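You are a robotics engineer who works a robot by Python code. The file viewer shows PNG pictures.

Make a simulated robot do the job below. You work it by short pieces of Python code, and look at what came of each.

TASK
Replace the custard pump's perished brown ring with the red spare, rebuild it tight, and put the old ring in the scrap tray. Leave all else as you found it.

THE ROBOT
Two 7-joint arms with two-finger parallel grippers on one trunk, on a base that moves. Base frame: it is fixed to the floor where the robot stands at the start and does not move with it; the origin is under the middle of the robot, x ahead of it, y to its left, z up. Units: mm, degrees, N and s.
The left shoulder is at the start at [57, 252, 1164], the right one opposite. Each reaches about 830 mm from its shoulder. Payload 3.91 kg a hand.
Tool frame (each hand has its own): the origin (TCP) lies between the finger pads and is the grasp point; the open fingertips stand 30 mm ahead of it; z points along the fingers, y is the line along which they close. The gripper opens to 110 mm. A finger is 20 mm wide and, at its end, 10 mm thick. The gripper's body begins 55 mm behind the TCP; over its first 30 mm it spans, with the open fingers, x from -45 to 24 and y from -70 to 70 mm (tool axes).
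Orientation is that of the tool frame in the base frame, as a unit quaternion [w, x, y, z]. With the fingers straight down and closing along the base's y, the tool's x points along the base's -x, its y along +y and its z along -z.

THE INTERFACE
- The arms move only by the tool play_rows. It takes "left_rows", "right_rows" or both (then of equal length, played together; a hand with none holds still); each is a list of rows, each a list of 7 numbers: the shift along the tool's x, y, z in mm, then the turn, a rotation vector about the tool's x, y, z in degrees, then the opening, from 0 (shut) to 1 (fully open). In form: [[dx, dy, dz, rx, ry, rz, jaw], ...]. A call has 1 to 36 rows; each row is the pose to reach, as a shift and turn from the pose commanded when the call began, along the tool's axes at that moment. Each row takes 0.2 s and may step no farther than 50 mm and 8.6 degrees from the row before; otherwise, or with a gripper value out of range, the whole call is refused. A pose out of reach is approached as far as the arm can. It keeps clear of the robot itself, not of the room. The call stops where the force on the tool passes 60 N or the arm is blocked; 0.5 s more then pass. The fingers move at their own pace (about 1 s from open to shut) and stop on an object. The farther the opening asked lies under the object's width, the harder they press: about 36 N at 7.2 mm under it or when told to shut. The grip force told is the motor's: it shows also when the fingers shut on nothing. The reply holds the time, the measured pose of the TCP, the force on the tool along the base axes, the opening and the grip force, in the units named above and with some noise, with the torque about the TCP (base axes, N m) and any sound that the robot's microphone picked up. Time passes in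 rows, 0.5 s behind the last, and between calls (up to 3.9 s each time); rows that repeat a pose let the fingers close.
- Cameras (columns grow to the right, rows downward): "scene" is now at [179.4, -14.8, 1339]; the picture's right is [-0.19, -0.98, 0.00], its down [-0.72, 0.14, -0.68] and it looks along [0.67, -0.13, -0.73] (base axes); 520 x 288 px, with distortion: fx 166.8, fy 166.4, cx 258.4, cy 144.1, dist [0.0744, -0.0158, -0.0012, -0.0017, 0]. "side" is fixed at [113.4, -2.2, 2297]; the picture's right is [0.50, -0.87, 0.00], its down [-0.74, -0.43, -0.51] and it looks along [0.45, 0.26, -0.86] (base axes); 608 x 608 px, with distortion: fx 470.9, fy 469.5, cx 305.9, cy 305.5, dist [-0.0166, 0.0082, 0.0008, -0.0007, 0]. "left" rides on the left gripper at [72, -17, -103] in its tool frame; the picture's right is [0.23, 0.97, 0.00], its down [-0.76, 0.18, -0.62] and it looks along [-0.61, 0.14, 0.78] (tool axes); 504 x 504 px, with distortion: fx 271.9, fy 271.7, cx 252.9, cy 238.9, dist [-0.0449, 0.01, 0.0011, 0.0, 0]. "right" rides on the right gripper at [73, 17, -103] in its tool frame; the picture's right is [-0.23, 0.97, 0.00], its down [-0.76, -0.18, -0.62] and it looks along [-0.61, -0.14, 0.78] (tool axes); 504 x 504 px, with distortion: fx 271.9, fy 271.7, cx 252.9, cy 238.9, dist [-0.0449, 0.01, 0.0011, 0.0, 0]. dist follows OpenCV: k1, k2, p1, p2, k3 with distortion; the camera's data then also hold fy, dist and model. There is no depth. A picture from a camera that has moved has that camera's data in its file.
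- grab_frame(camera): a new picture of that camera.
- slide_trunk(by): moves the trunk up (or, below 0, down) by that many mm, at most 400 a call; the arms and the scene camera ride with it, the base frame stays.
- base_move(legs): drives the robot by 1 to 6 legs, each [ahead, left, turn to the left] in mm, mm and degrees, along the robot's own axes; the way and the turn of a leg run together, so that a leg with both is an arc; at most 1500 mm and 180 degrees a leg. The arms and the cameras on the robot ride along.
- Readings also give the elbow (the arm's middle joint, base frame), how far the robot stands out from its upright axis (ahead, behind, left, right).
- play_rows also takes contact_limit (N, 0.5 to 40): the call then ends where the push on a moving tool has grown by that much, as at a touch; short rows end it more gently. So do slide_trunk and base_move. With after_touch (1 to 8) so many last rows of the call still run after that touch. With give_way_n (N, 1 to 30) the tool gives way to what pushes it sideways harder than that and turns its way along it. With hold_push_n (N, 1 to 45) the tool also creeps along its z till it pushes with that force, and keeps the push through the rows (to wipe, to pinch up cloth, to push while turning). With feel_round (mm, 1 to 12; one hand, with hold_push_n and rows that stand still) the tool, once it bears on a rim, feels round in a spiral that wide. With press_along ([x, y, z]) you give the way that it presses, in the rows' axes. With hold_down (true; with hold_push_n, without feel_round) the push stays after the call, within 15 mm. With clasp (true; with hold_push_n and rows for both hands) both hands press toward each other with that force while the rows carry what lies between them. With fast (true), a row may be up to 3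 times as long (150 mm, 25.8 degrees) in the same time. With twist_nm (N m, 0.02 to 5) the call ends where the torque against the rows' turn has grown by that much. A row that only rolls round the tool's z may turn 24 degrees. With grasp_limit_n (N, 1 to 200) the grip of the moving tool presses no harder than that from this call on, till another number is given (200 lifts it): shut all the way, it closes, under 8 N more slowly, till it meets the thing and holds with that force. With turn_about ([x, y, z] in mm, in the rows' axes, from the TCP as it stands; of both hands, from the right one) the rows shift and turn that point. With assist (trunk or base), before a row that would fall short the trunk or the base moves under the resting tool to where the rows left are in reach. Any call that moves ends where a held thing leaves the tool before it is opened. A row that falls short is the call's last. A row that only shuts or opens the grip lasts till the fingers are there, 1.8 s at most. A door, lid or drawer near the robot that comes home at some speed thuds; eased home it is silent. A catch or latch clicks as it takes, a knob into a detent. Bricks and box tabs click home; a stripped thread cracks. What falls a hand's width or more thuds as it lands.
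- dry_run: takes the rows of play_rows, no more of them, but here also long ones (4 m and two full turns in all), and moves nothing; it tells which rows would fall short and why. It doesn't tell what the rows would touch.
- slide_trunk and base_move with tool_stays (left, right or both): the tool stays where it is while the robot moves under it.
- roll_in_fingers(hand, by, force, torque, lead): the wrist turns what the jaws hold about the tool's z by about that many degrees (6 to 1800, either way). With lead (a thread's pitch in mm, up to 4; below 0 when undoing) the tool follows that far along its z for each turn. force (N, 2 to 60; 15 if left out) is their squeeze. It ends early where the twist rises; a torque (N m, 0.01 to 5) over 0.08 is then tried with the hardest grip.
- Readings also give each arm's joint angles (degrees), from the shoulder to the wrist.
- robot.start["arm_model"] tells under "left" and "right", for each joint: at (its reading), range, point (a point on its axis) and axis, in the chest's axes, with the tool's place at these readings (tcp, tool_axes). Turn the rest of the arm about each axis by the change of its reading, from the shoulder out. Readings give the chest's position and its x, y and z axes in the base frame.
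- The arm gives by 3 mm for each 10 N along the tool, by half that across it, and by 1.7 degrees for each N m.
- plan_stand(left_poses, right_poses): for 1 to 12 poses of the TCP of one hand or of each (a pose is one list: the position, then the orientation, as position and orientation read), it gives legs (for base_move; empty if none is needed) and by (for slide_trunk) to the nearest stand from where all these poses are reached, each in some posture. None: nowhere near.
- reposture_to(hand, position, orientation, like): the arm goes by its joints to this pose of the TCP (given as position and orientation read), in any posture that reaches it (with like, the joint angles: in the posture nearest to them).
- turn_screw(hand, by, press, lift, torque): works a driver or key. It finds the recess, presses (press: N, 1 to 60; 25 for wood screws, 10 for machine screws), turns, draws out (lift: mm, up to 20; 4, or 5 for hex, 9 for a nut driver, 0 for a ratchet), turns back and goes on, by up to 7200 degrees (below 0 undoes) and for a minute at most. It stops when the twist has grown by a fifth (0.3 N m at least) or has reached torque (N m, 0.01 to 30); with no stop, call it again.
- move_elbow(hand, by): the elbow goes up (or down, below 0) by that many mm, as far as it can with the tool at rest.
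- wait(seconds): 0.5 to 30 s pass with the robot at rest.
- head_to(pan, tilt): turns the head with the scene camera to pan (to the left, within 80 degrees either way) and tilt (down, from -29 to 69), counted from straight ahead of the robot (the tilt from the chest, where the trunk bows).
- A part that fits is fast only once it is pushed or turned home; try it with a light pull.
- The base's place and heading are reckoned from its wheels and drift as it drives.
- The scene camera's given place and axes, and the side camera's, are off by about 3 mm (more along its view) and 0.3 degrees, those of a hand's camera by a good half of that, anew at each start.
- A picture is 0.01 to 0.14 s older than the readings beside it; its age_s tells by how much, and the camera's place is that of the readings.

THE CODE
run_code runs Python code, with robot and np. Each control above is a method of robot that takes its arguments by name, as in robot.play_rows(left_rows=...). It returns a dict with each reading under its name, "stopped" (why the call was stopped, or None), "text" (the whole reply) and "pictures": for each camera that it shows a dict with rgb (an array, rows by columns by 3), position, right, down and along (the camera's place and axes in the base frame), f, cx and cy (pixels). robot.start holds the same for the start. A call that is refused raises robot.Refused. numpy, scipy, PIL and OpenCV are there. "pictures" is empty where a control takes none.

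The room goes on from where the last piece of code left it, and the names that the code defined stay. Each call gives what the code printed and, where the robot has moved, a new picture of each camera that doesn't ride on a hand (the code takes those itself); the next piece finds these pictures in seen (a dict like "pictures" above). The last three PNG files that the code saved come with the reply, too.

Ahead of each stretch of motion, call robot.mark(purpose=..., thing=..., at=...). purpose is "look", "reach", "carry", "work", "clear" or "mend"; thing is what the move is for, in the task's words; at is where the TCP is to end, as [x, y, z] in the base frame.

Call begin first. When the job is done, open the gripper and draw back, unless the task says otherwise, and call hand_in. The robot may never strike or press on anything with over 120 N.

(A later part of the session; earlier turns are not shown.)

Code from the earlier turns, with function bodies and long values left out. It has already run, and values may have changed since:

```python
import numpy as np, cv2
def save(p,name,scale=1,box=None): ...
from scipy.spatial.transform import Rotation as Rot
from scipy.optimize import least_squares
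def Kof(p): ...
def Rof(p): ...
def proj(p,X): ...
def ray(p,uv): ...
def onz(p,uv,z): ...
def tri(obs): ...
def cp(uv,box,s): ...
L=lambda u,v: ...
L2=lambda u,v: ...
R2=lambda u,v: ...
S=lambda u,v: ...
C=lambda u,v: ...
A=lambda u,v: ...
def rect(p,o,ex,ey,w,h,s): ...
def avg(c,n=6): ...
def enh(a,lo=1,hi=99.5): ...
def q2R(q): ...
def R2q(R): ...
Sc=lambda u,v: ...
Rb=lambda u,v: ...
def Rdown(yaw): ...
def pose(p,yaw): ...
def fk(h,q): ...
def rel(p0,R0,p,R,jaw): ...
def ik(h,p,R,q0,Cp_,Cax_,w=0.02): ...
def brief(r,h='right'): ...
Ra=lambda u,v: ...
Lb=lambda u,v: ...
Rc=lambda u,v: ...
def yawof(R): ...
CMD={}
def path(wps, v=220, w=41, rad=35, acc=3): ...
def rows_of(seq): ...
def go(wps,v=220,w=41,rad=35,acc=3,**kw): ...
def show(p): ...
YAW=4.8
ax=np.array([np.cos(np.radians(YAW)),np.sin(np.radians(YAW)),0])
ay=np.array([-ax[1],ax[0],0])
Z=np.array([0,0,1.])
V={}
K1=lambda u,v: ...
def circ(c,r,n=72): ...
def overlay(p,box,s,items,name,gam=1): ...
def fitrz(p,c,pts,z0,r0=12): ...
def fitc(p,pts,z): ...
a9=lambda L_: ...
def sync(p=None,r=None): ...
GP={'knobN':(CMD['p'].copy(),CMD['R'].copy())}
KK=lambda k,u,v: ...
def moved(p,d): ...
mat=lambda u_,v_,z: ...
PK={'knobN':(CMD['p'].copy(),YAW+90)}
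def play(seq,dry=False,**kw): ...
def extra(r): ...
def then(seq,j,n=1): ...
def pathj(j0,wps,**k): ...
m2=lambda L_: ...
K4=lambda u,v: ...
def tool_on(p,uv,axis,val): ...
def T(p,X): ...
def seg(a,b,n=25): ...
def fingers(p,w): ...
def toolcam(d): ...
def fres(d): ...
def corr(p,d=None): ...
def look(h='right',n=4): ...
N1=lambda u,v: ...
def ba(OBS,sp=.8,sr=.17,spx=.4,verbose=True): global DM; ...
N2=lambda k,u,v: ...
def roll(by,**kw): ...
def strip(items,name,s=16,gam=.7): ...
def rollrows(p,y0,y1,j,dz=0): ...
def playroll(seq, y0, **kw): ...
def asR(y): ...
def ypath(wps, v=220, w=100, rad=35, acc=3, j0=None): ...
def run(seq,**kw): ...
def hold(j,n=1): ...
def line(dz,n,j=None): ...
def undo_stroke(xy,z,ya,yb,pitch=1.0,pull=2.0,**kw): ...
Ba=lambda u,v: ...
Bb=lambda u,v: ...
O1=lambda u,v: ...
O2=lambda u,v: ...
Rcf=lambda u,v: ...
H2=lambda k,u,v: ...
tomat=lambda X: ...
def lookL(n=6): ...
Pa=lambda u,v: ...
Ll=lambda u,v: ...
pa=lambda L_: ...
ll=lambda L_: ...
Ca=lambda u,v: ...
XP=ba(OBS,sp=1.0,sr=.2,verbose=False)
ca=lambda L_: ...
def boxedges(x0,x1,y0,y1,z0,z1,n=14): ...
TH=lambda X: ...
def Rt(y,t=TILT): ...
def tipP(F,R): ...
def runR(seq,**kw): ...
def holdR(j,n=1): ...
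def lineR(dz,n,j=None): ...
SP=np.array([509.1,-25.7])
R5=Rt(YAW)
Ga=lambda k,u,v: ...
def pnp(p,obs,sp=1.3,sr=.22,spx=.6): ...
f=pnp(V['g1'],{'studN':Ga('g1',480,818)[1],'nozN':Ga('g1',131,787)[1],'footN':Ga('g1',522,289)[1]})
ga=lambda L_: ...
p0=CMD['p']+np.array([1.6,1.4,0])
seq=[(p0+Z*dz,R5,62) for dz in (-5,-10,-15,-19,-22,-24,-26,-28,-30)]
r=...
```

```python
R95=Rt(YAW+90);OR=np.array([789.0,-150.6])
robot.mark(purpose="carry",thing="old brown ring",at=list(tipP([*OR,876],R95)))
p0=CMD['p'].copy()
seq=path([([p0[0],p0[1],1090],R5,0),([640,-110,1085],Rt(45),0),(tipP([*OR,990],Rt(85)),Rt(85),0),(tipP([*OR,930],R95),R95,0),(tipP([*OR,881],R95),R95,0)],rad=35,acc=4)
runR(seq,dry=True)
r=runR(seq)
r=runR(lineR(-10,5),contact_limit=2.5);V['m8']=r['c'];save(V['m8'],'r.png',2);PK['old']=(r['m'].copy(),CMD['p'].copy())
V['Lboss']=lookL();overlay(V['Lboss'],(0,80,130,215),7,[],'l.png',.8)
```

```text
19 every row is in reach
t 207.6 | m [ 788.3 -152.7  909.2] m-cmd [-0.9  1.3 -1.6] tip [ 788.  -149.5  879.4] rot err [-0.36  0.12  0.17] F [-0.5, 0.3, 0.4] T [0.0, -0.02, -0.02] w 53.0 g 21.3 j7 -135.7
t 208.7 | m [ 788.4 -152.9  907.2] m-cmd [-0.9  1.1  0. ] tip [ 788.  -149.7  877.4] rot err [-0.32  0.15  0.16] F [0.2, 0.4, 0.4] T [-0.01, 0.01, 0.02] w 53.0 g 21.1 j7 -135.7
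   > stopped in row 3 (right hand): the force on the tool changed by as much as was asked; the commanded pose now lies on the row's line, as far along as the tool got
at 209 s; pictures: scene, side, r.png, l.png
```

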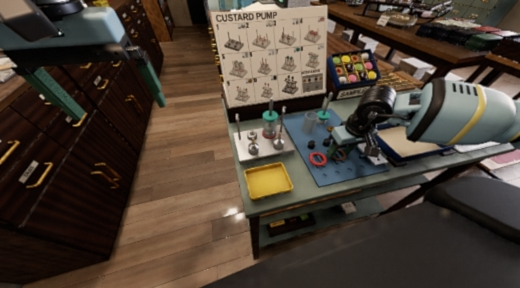

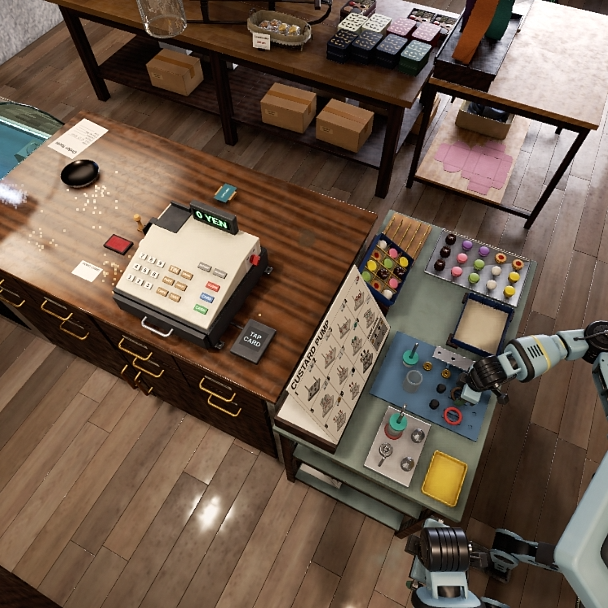

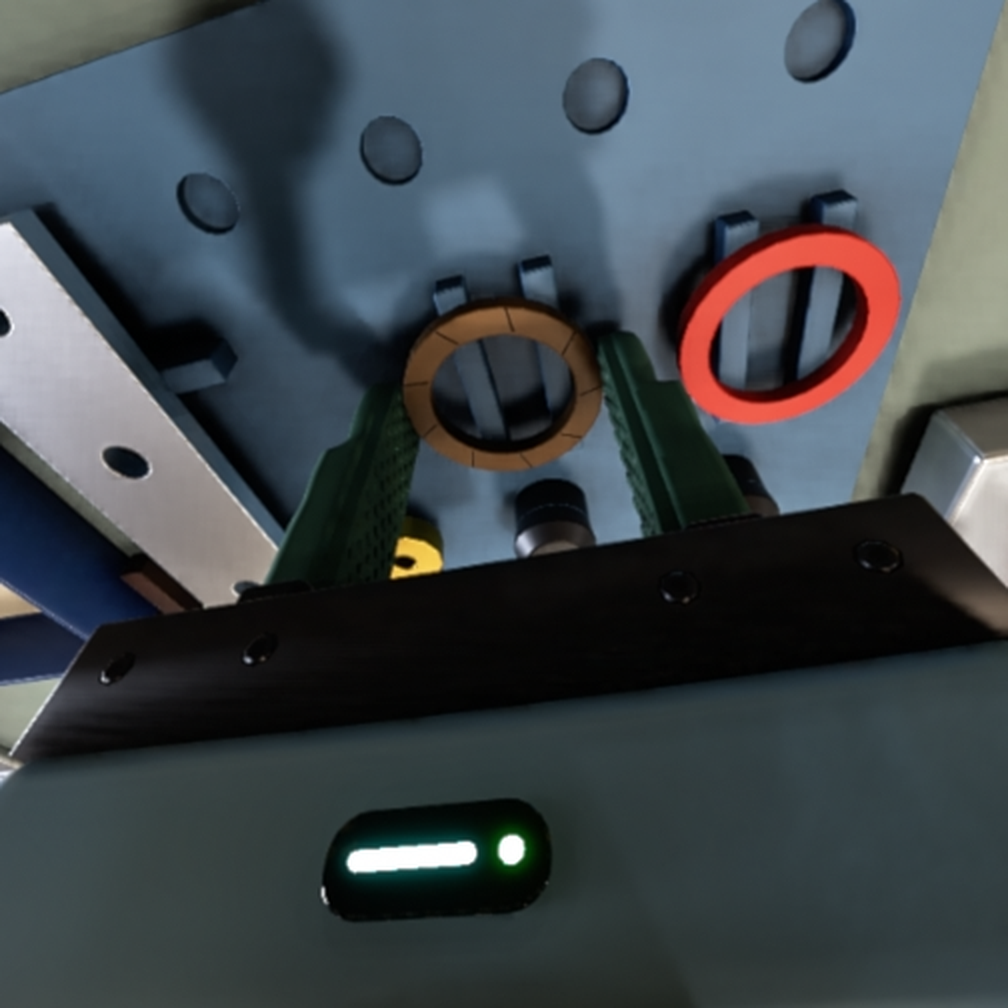

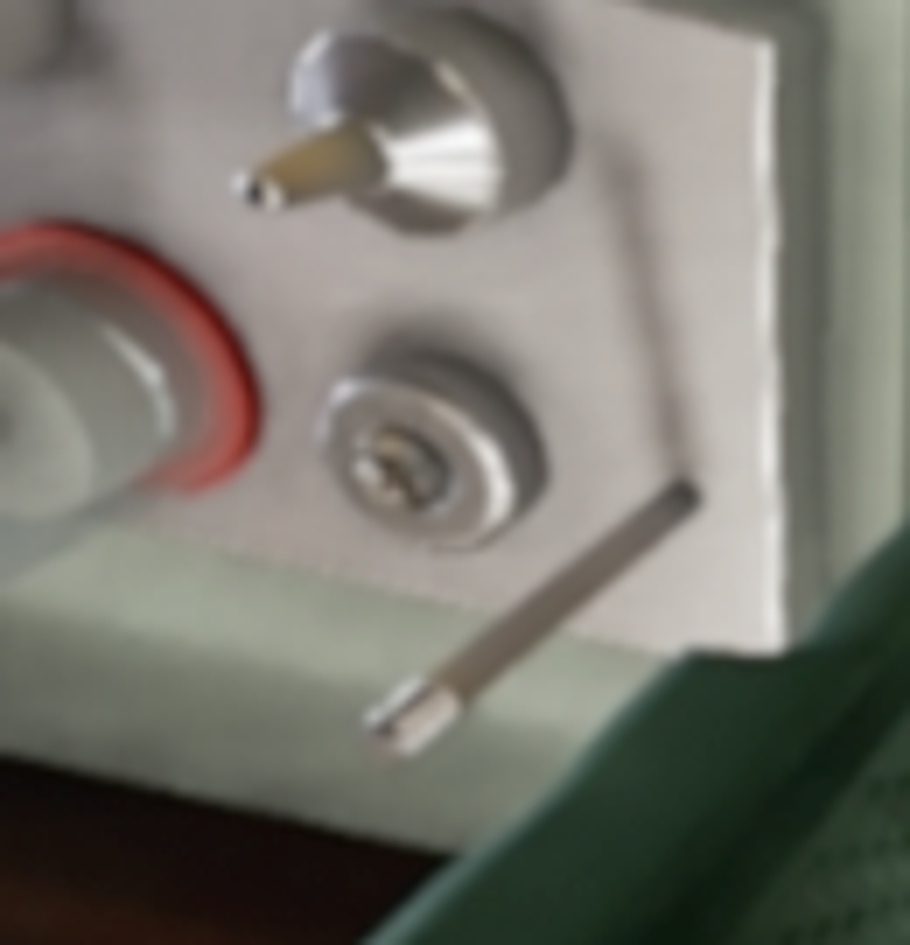

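```python
p=V['m8']
for z in (880,882):
    o=fitc(p,m2([(500,333),(434,390),(572,380),(500,437)]),z);oo=fitc(p,m2([(500,306),(403,390),(603,378),(500,470)]),z)
    s=fitc(p,m2([(820,266),(712,360),(866,305),(770,390)]),z);so=fitc(p,m2([(820,232),(680,365),(901,300),(760,424)]),z)
    print(z,o,oo,s,so)
overlay(p,(190,100,460,245),5,[],'a.png',.8)
```

```text
880 (array([ 787.88, -151.95,   17.74]), np.float64(0.89)) (array([ 788.2 , -148.89,   27.18]), np.float64(0.04)) (array([ 714.21, -157.93,   18.37]), np.float64(0.78)) (array([ 713.59, -155.65,   27.5 ]), np.float64(0.1))
882 (array([ 787.72, -153.36,   17.44]), np.float64(0.88)) (array([ 788.04, -150.35,   26.73]), np.float64(0.04)) (array([ 715.27, -159.23,   18.07]), np.float64(0.77)) (array([ 714.66, -156.99,   27.04]), np.float64(0.1))
at 209 s; pictures: a.png
```

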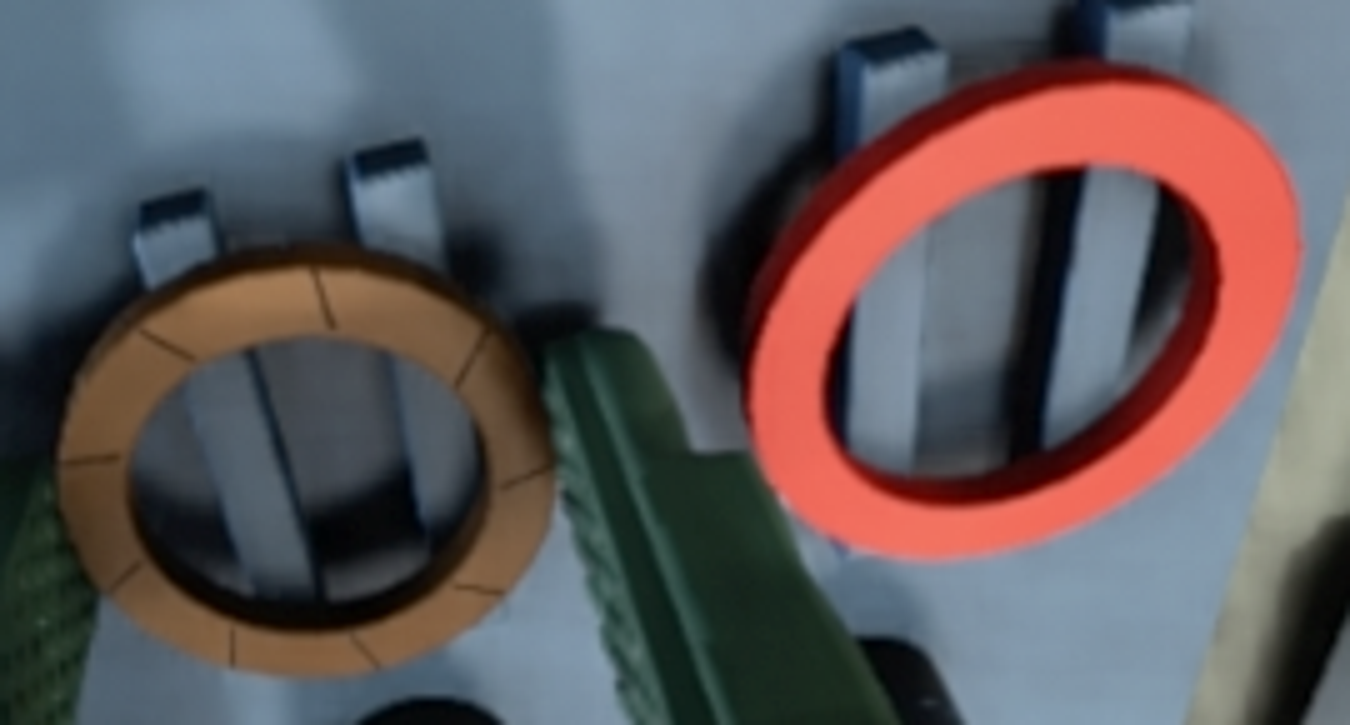

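```python
p0=CMD['p'].copy();p1=p0+np.array([-73.6,-6.7,-0.8])
robot.mark(purpose="reach",thing="red spare ring",at=list(p1))
seq=holdR(61)+pathj(61,[(p0+Z*26,R95,62),(p1+Z*27,R95,62),(p1,R95,62)],rad=11,v=130)
r=runR(then(seq,0));V['s1']=r['c'];overlay(V['s1'],(130,100,400,280),5,[],'a.png',.8)
def ringtool(p,pts,ztop):
    X=np.array([onz(p,uv,ztop)[:2] for uv in pts]);r_=least_squares(lambda x:np.linalg.norm(X-x[:2],axis=1)-x[2],list(X.mean(0))+[20]);c=np.array([*r_.x[:2],ztop])
    return r_.x.round(2),(c-p['tp']-30*p['tR'][:,2]).round(1)
```

```text
t 211.7 | m [ 717.1 -157.7  907.4] m-cmd [1.4 2.9 1. ] tip [ 716.8 -154.5  877.6] rot err [-0.18  0.06  0.12] F [-0.1, 0.7, 0.4] T [-0.03, 0.0, -0.03] w 53.0 g 21.1 j7 -123.3
at 212 s; pictures: scene, side, a.png
```

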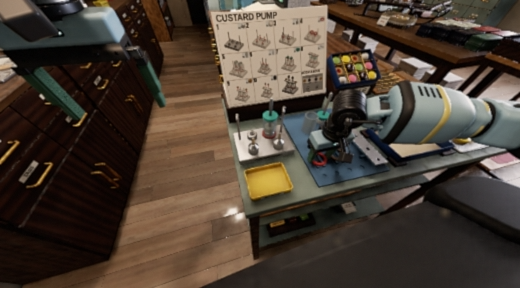

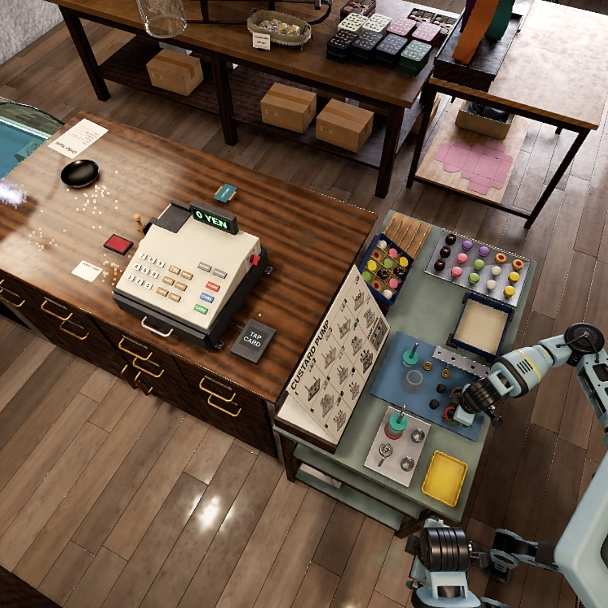

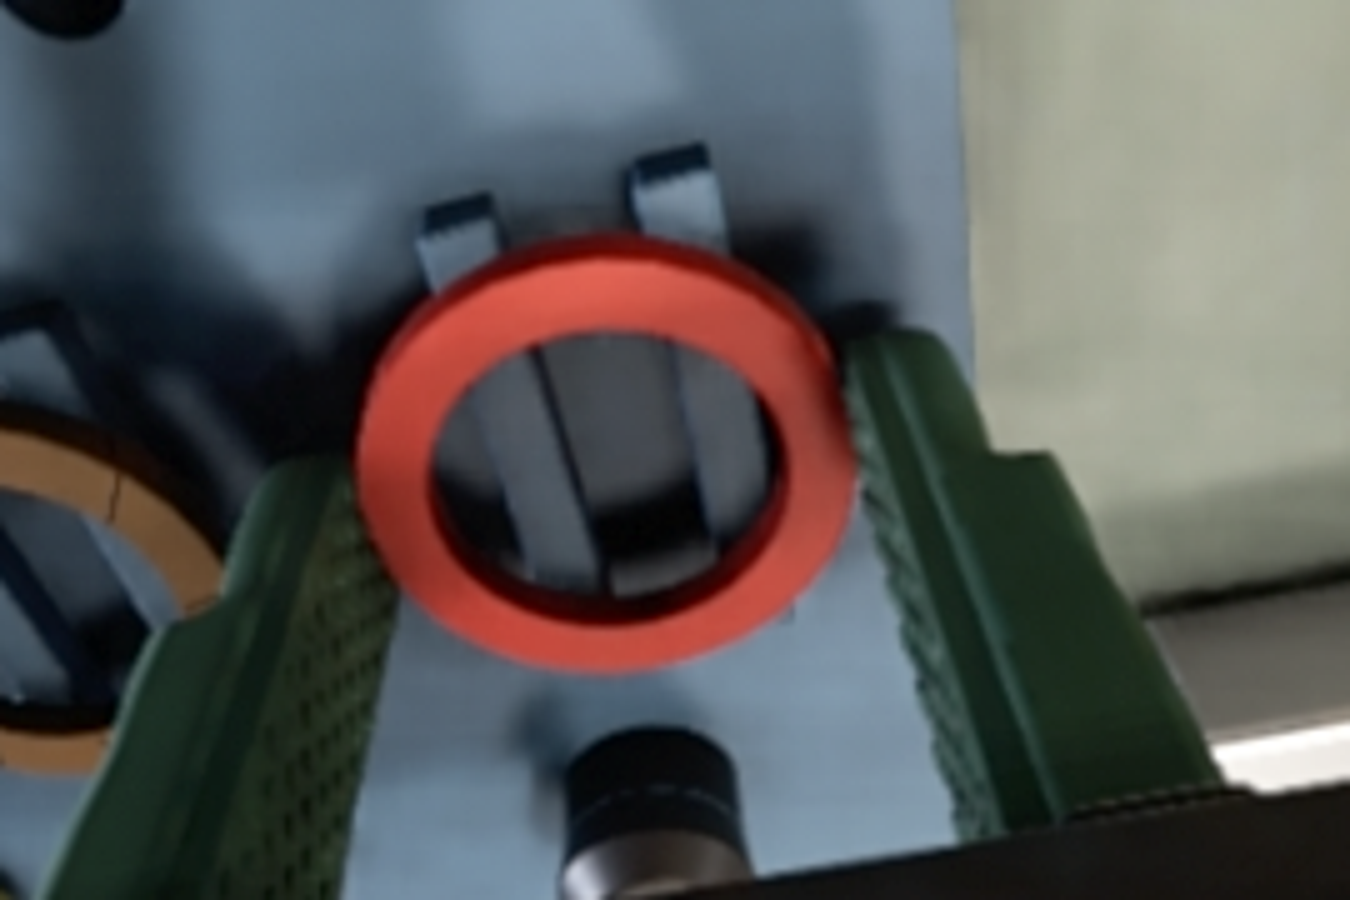

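```python
robot.mark(purpose="carry",thing="red spare ring",at=list(GP['ring'][0]))
p0=CMD['p'].copy();g=GP['ring'][0]+np.array([0,-0.5,0])
seq=path([(p0+Z*90,Rt(85),0),([630,-105,1088],Rt(42),0),([g[0],g[1],1090],R5,0),(g+Z*24,R5,0)],rad=30,acc=4)
runR(seq,dry=True)
r=runR(seq);V['s2']=r['c']
overlay(V['s2'],(60,0,420,300),3,[],'r.png',.9)
V['Ls2']=lookL();overlay(V['Ls2'],(0,80,130,215),7,[],'l.png',.8)
```

```text
18 every row is in reach
t 215.8 | m [509.2 -25.9 946.2] m-cmd [ 1.9 -0.8  0.6] tip [512.4 -25.5 916.4] rot err [0.12 0.34 0.53] F [0.1, -0.3, -0.7] T [0.04, 0.01, 0.0] w 53.0 g 20.5 j7 -37.4
at 216 s; pictures: scene, side, r.png, l.png
```

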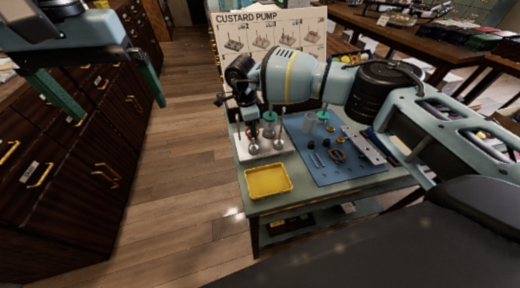

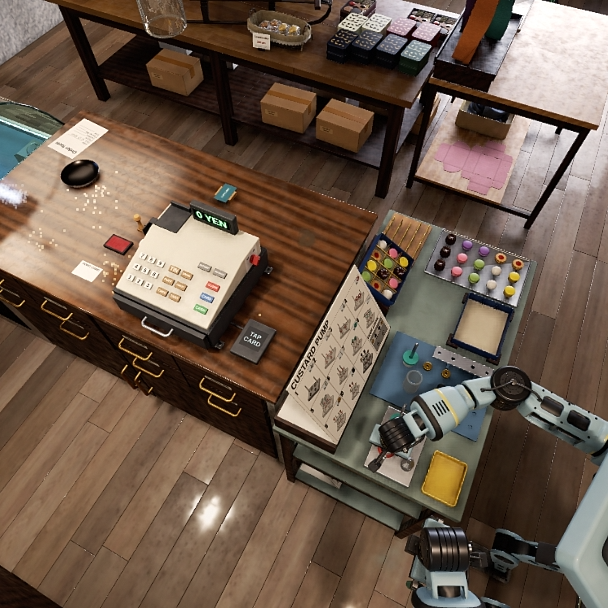

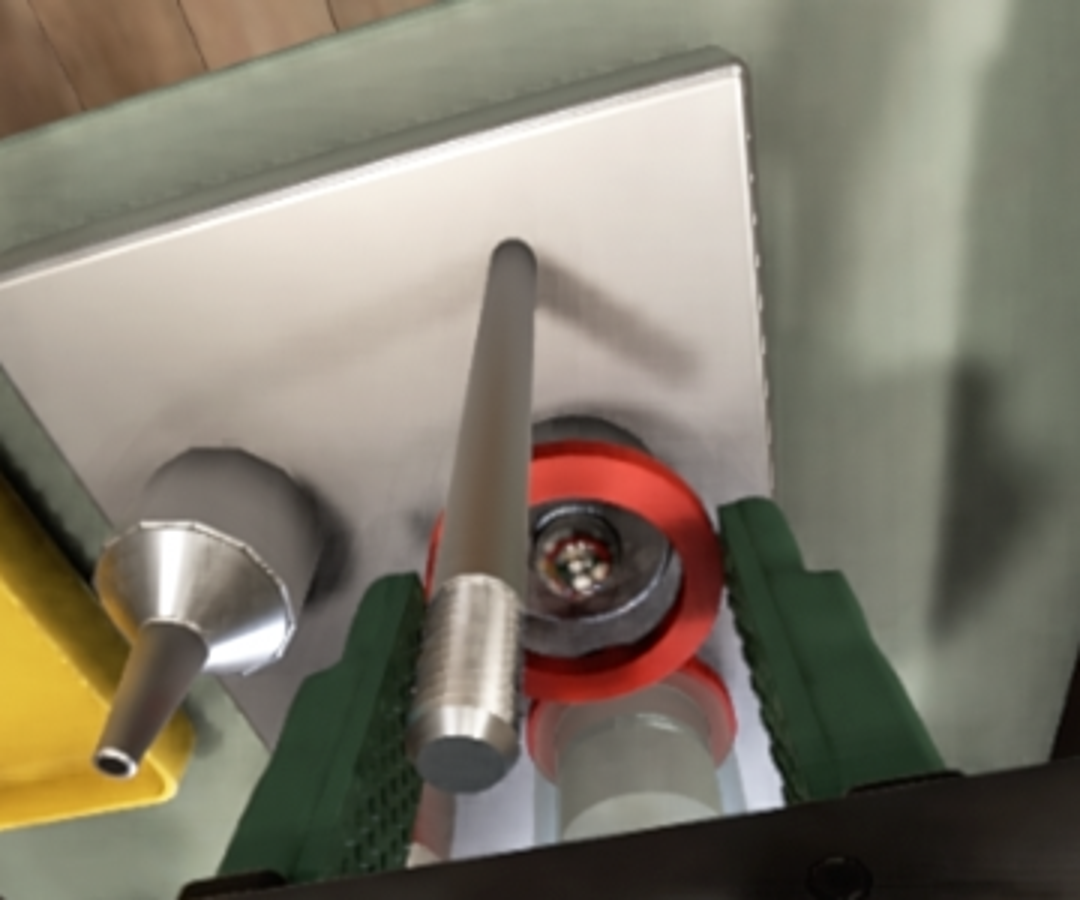

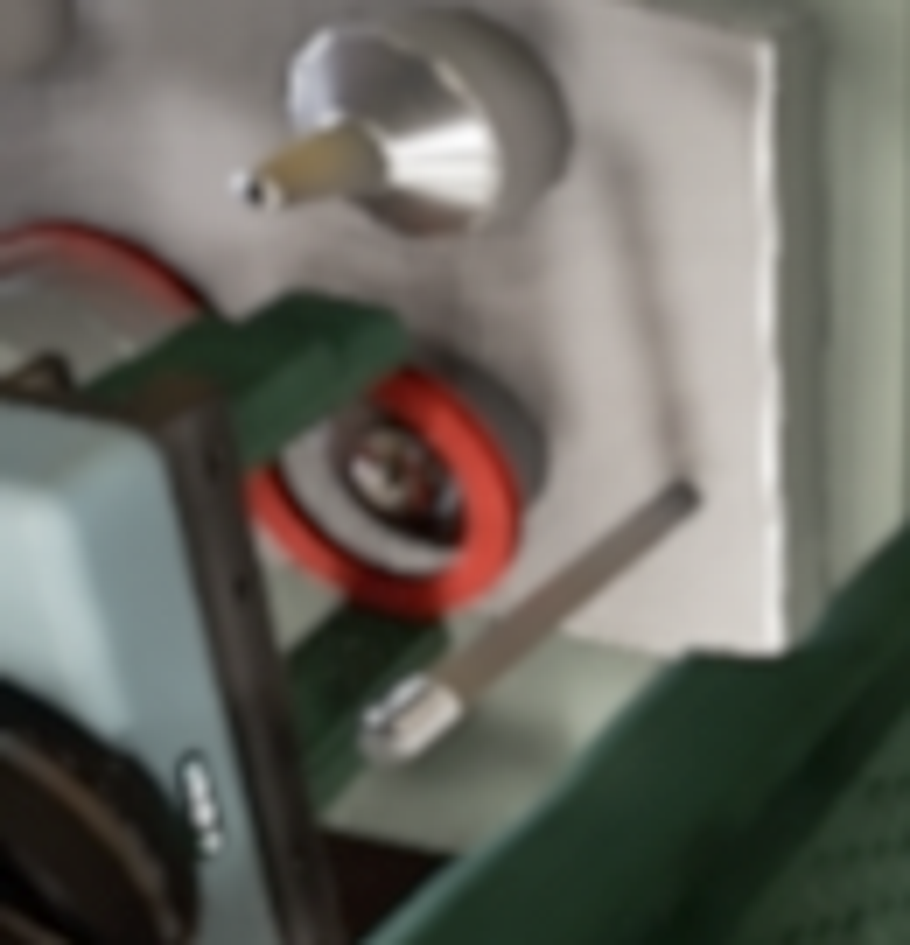

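```python
f4=pnp(V['g4'],{'studN':Ga('g4',459,786)[1],'nozN':Ga('g4',121,771)[1],'footN':Ga('g4',513,274)[1]})
f2=pnp(V['s2'],{'studN':Ga('s2',465,763)[1],'nozN':Ga('s2',117,763)[1],'footN':Ga('s2',513,263)[1]})
oldp=[cp(uv,(190,100),5) for uv in [(310,263),(57,470),(556,450),(300,678),(140,320),(485,330),(500,590),(130,620)]]
newp=[cp(uv,(130,100),5) for uv in [(610,256),(357,465),(857,445),(600,676),(440,313),(785,323),(800,587),(430,617)]]
for f,pts in [(f4,oldp),(f2,newp)]:
    zt=(f['tp']+30*f['tR'][:,2])[2]+3.8
    print(ringtool(f,pts,zt))
for f,pts in [(f4,[(580,424),(640,446),(535,432)]),(f2,[(580,415),(640,438),(535,423)])]:
    print('boss foot',fitrz(f,SP,ga(pts),890,18.5), [np.linalg.norm(onz(f,uv,889.7)[:2]-SP).round(1) for uv in ga(pts)])
```

```text
pnp shift [-0.68 -0.62  0.37  0.09  0.03  0.09] res [-0.5  0.   0.2  0.3  0.2 -0.3] TCP [506.2 -26.5 947. ] minus cmd [-1.1 -1.4  1.4] tip [509.5 -26.3 917.2]
pnp shift [-1.4  -1.07  0.59  0.08  0.03  0.02] res [-0.3  0.1 -0.1  0.1  0.2 -0.3] TCP [507.9 -26.9 947.1] minus cmd [ 0.6 -1.9  1.5] tip [511.1 -26.5 917.3]
(array([509.2 , -26.87,  26.85]), array([-0.3, -0.6,  3.8]))
(array([510.31, -27.03,  26.89]), array([-0.8, -0.5,  3.8]))
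boss foot (array([ 19.1, 891.9]), array([-0.05, -0.02,  0.07])) [np.float64(18.1), np.float64(18.4), np.float64(18.3)]
boss foot (array([ 18.8, 891. ]), array([-0.06, -0.02,  0.08])) [np.float64(18.2), np.float64(18.4), np.float64(18.4)]
at 216 s; pictures: none, as the robot has not moved
```

```python
p0=CMD['p']+np.array([-1.0,1.1,0])
seq=[(p0+Z*dz,R5,0) for dz in (-4,-8,-12,-16,-20,-23,-25,-27,-29)]
r=runR(seq,contact_limit=4);V['s3']=r['c']
overlay(V['s3'],(60,0,420,300),3,[],'r.png',.9)
V['Ls3']=lookL();overlay(V['Ls3'],(0,80,130,215),7,[],'l.png',.8)
```

```text
t 217.1 | m [505.8 -24.7 938.5] m-cmd [-0.5 -0.7  0. ] tip [509.  -24.4 908.6] rot err [0.01 0.41 0.4 ] F [-0.2, -0.7, -0.6] T [0.01, 0.04, -0.02] w 53.0 g 21.2 j7 -37.8
   > stopped in row 4 (right hand): the force on the tool changed by as much as was asked; the commanded pose now lies on the row's line, as far along as the tool got
at 217 s; pictures: scene, side, r.png, l.png
```

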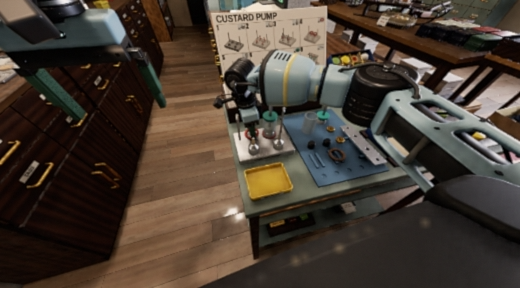

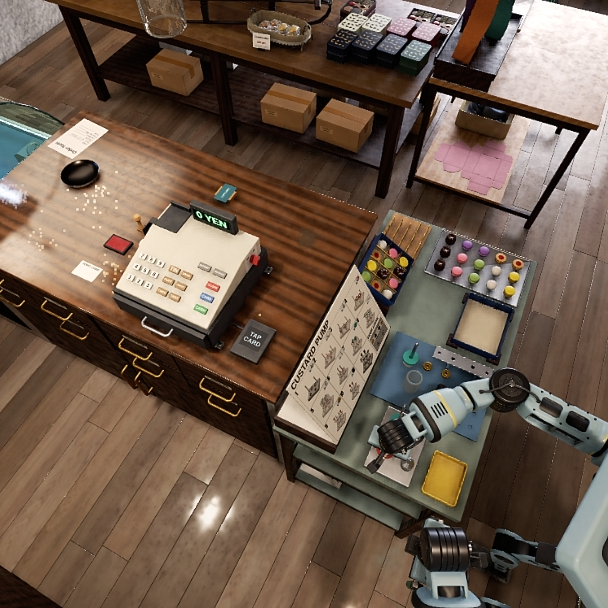

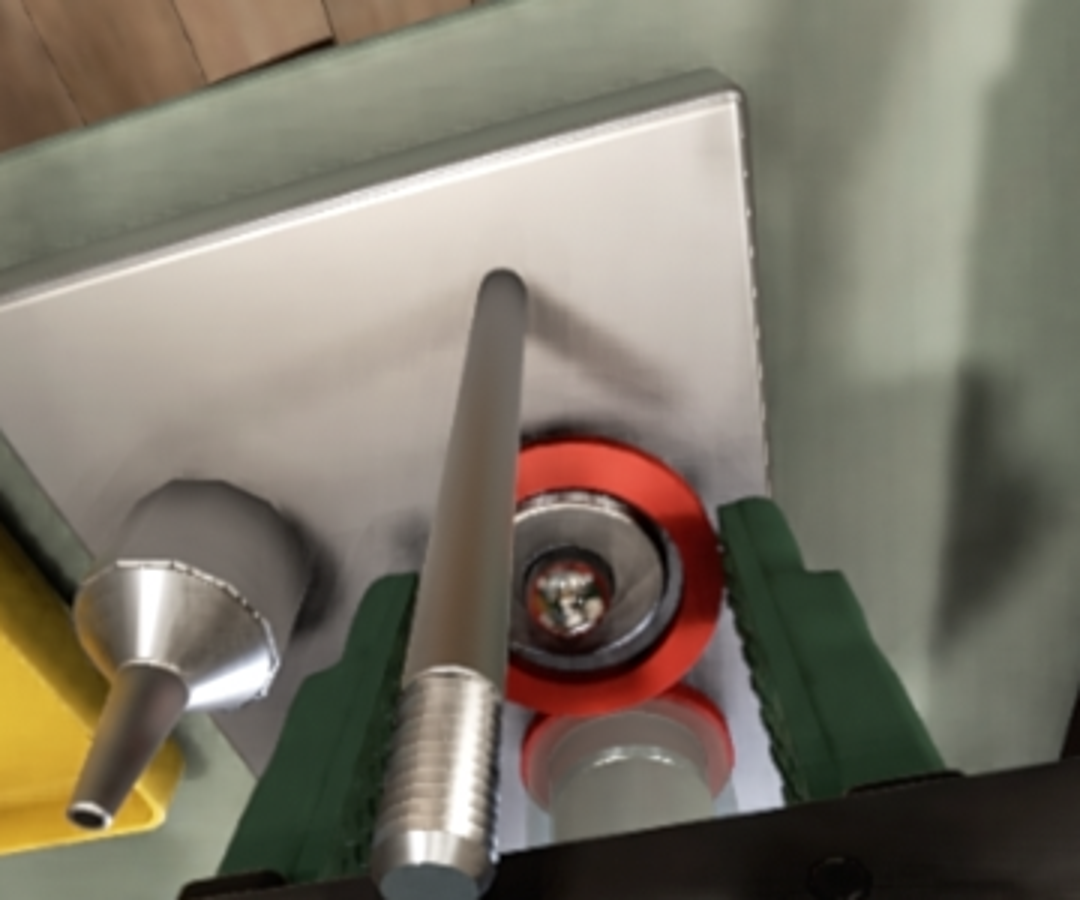

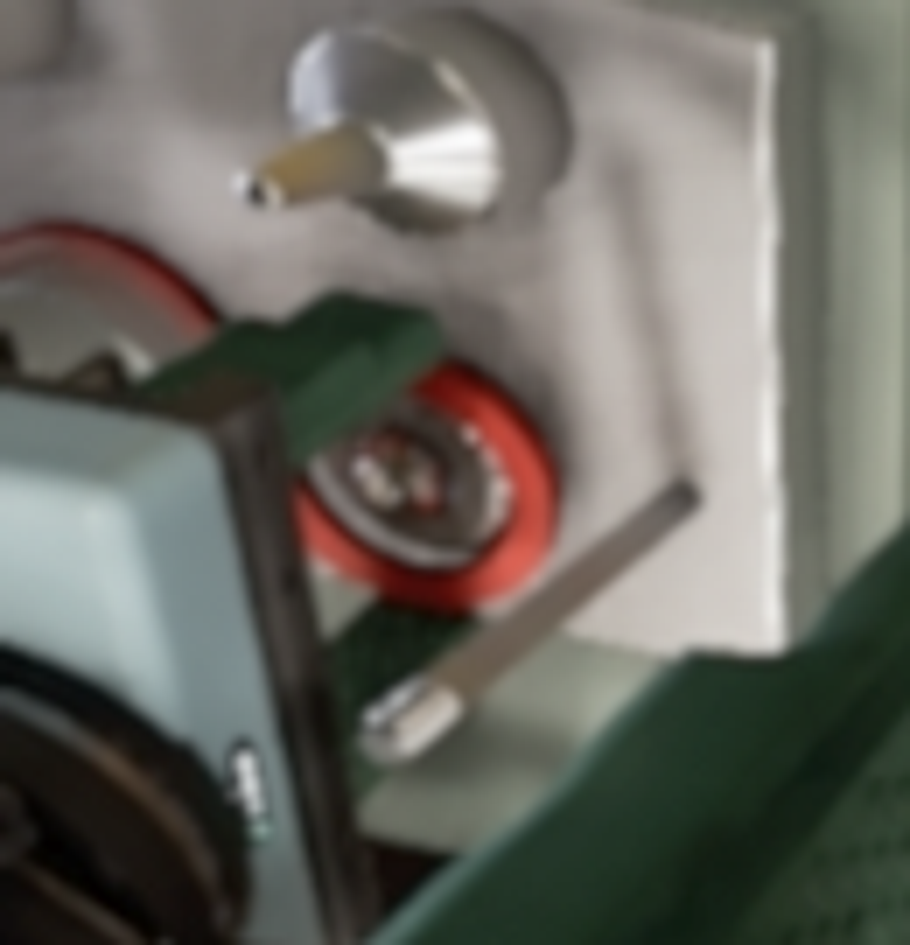

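```python
f3=pnp(V['s3'],{'studN':Ga('s3',434,886)[1],'nozN':Ga('s3',90,817)[1],'footN':Ga('s3',503,293)[1]})
overlay(f3,(195,130,315,250),10,[circ([*SP,906.5],16.2),circ([*SP,904],18.5)],'a.png',.8)
overlay(corr(V['g3']),(195,130,315,250),10,[],'b.png',.8)
```

```text
pnp shift [ 0.31 -0.62  0.29  0.18  0.08  0.11] res [-0.6  0.3  0.5 -0.1  0.1 -0.2] TCP [506.  -25.2 938.7] minus cmd [-0.3 -1.2  0.2] tip [509.1 -24.8 908.8]
at 217 s; pictures: a.png, b.png
```

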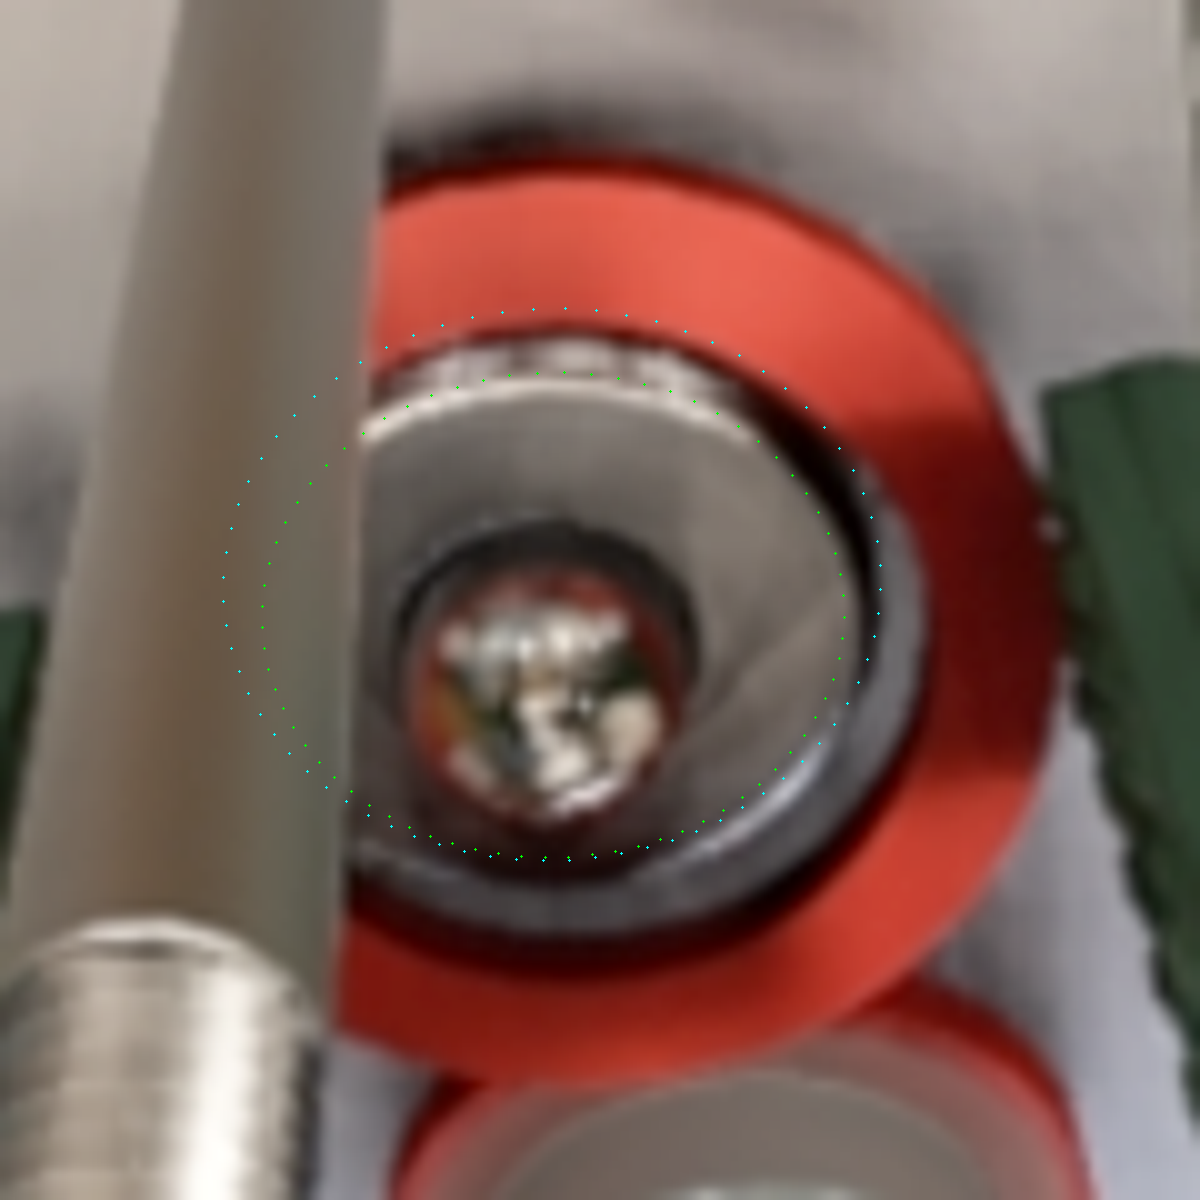

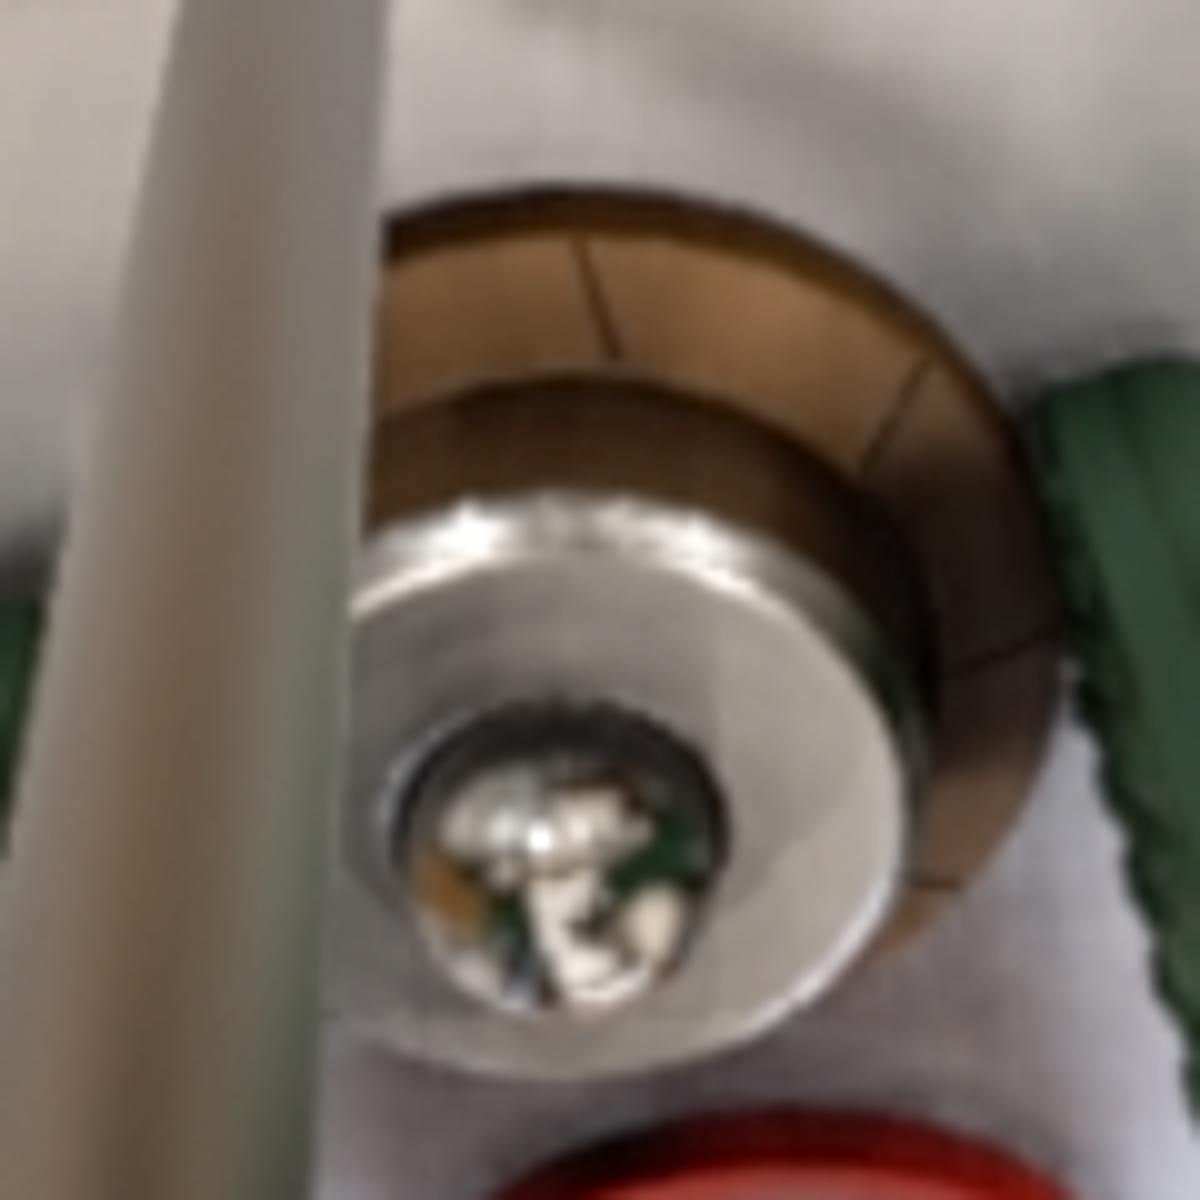

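```python
aa=lambda L_:[cp(uv,(195,130),10) for uv in L_]
def onplane(p,uv,c,n):
    d=ray(p,uv);o=p['position'];return o+d*((c-o)@n)/(d@n)
def fit3(views,x0,prior_z=None):
    def f(x):
        n=Rot.from_rotvec(np.radians(x[3]*ay+x[4]*ax)).apply([0,0,1]);res=[]
        for p,pts,rr,w in views: res+=[w*(np.linalg.norm(onplane(p,uv,x[:3],n)-x[:3])-rr) for uv in pts]
        res.append(x[4]/2*.15)
        if prior_z: res.append((x[2]-prior_z)*.3)
        return res
    r=least_squares(f,x0);return r.x.round(2),np.round(r.fun,2)
out3=aa([(580,180),(390,212),(800,232),(960,360),(1062,600),(1030,790),(900,975),(760,1050),(570,1088),(340,1030)])
in3=aa([(570,322),(380,368),(760,385),(880,490),(929,610),(900,770),(760,925),(570,980),(350,905)])
tz=(f3['tp']+30*f3['tR'][:,2])[2]
print('ring',fit3([(f3,out3,27,1),(f3,in3,19.5,1)],[509,-25,912,0,0]),fit3([(f3,out3,27,1),(f3,in3,19.5,1)],[509,-25,912,0,0],tz+3.5))
b3=aa([(560,395),(365,440),(750,440),(850,620),(800,770),(660,865),(540,882),(360,840)])
for z in (905.5,906.5,907.5): print(z,'boss',fitc(f3,b3,z),'seat',fitc(f3,aa([(550,520),(395,650),(700,650)]),z))
g3=corr(V['g3']);fg=pnp(g3,{'footN':Ga('g3',500,322)[1]})
print('old ring seated',fitc(fg,aa([(580,232),(390,255),(800,275),(930,355),(1060,630),(965,890)]),894.7),fitc(fg,aa([(580,372),(380,410),(800,440),(900,550),(940,700)]),894.7))
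for z in (905.5,906.5,907.5): print(z,'boss',fitc(fg,aa([(570,565),(355,612),(780,620),(900,810),(830,985),(560,1082),(340,1020)]),z))
```

```text
ring (array([ 5.0979e+02, -2.4970e+01,  9.0972e+02, -1.1490e+01, -7.0000e-02]), array([-0.12, -0.2 , -0.01, -0.08,  0.06, -0.17,  0.19, -0.12,  0.19,
       -0.03,  0.17,  0.3 , -0.33,  0.16,  0.4 , -0.11, -0.25,  0.1 ,
       -0.07, -0.01])) (array([ 5.0880e+02, -2.5060e+01,  9.1122e+02, -9.8600e+00,  4.2000e-01]), array([-0.11, -0.31,  0.02, -0.12, -0.09, -0.29,  0.18, -0.04,  0.29,
       -0.11,  0.24,  0.19, -0.23,  0.18,  0.36, -0.16, -0.24,  0.1 ,
       -0.27,  0.03, -0.33]))
905.5 boss (array([511.3 , -26.28,  17.02]), np.float64(0.46)) seat (array([511.  , -26.28,   8.62]), np.float64(0.0))
906.5 boss (array([510.6 , -26.2 ,  16.89]), np.float64(0.46)) seat (array([510.31, -26.2 ,   8.55]), np.float64(0.0))
907.5 boss (array([509.89, -26.11,  16.75]), np.float64(0.46)) seat (array([509.61, -26.12,   8.48]), np.float64(0.0))
pnp shift [-0.37 -1.46  0.05 -0.02  0.01  0.03] res [-0.2 -0. ] TCP [506.8 -25.5 921.8] minus cmd [  0.5  -1.5 -16.7] tip [510.2 -25.3 892. ]
old ring seated (array([510.86, -26.02,  27.49]), np.float64(0.27)) (array([511.96, -26.34,  20.95]), np.float64(0.18))
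905.5 boss (array([512.42, -26.21,  17.55]), np.float64(0.29))
906.5 boss (array([511.59, -26.11,  17.39]), np.float64(0.29))
907.5 boss (array([510.77, -26.01,  17.23]), np.float64(0.29))
at 217 s; pictures: none, as the robot has not moved
```

```python
p0=CMD['p']+np.array([0.9,-1.0,0])
seq=[(p0+Z*0.8,R5,0)]+[(p0+Z*dz,R5,0) for dz in (-1,-3,-6,-9,-12,-14,-16,-18,-20)]
r=runR(seq,contact_limit=5);V['s4']=r['c']
overlay(V['s4'],(60,0,420,300),3,[],'r.png',.9)
V['Ls4']=lookL();overlay(V['Ls4'],(0,80,130,215),7,[],'l.png',.8)
```

```text
t 219.7 | m [507.  -25.9 921.9] m-cmd [-0.2 -0.9  0. ] tip [510.2 -25.5 892.1] rot err [0.1  0.29 0.53] F [0.7, -0.9, 0.8] T [0.04, 0.01, 0.02] w 53.0 g 21.6 j7 -37.7
   > stopped in row 10 (right hand): the force on the tool changed by as much as was asked; the commanded pose now lies on the row's line, as far along as the tool got
at 220 s; pictures: scene, side, r.png, l.png
```

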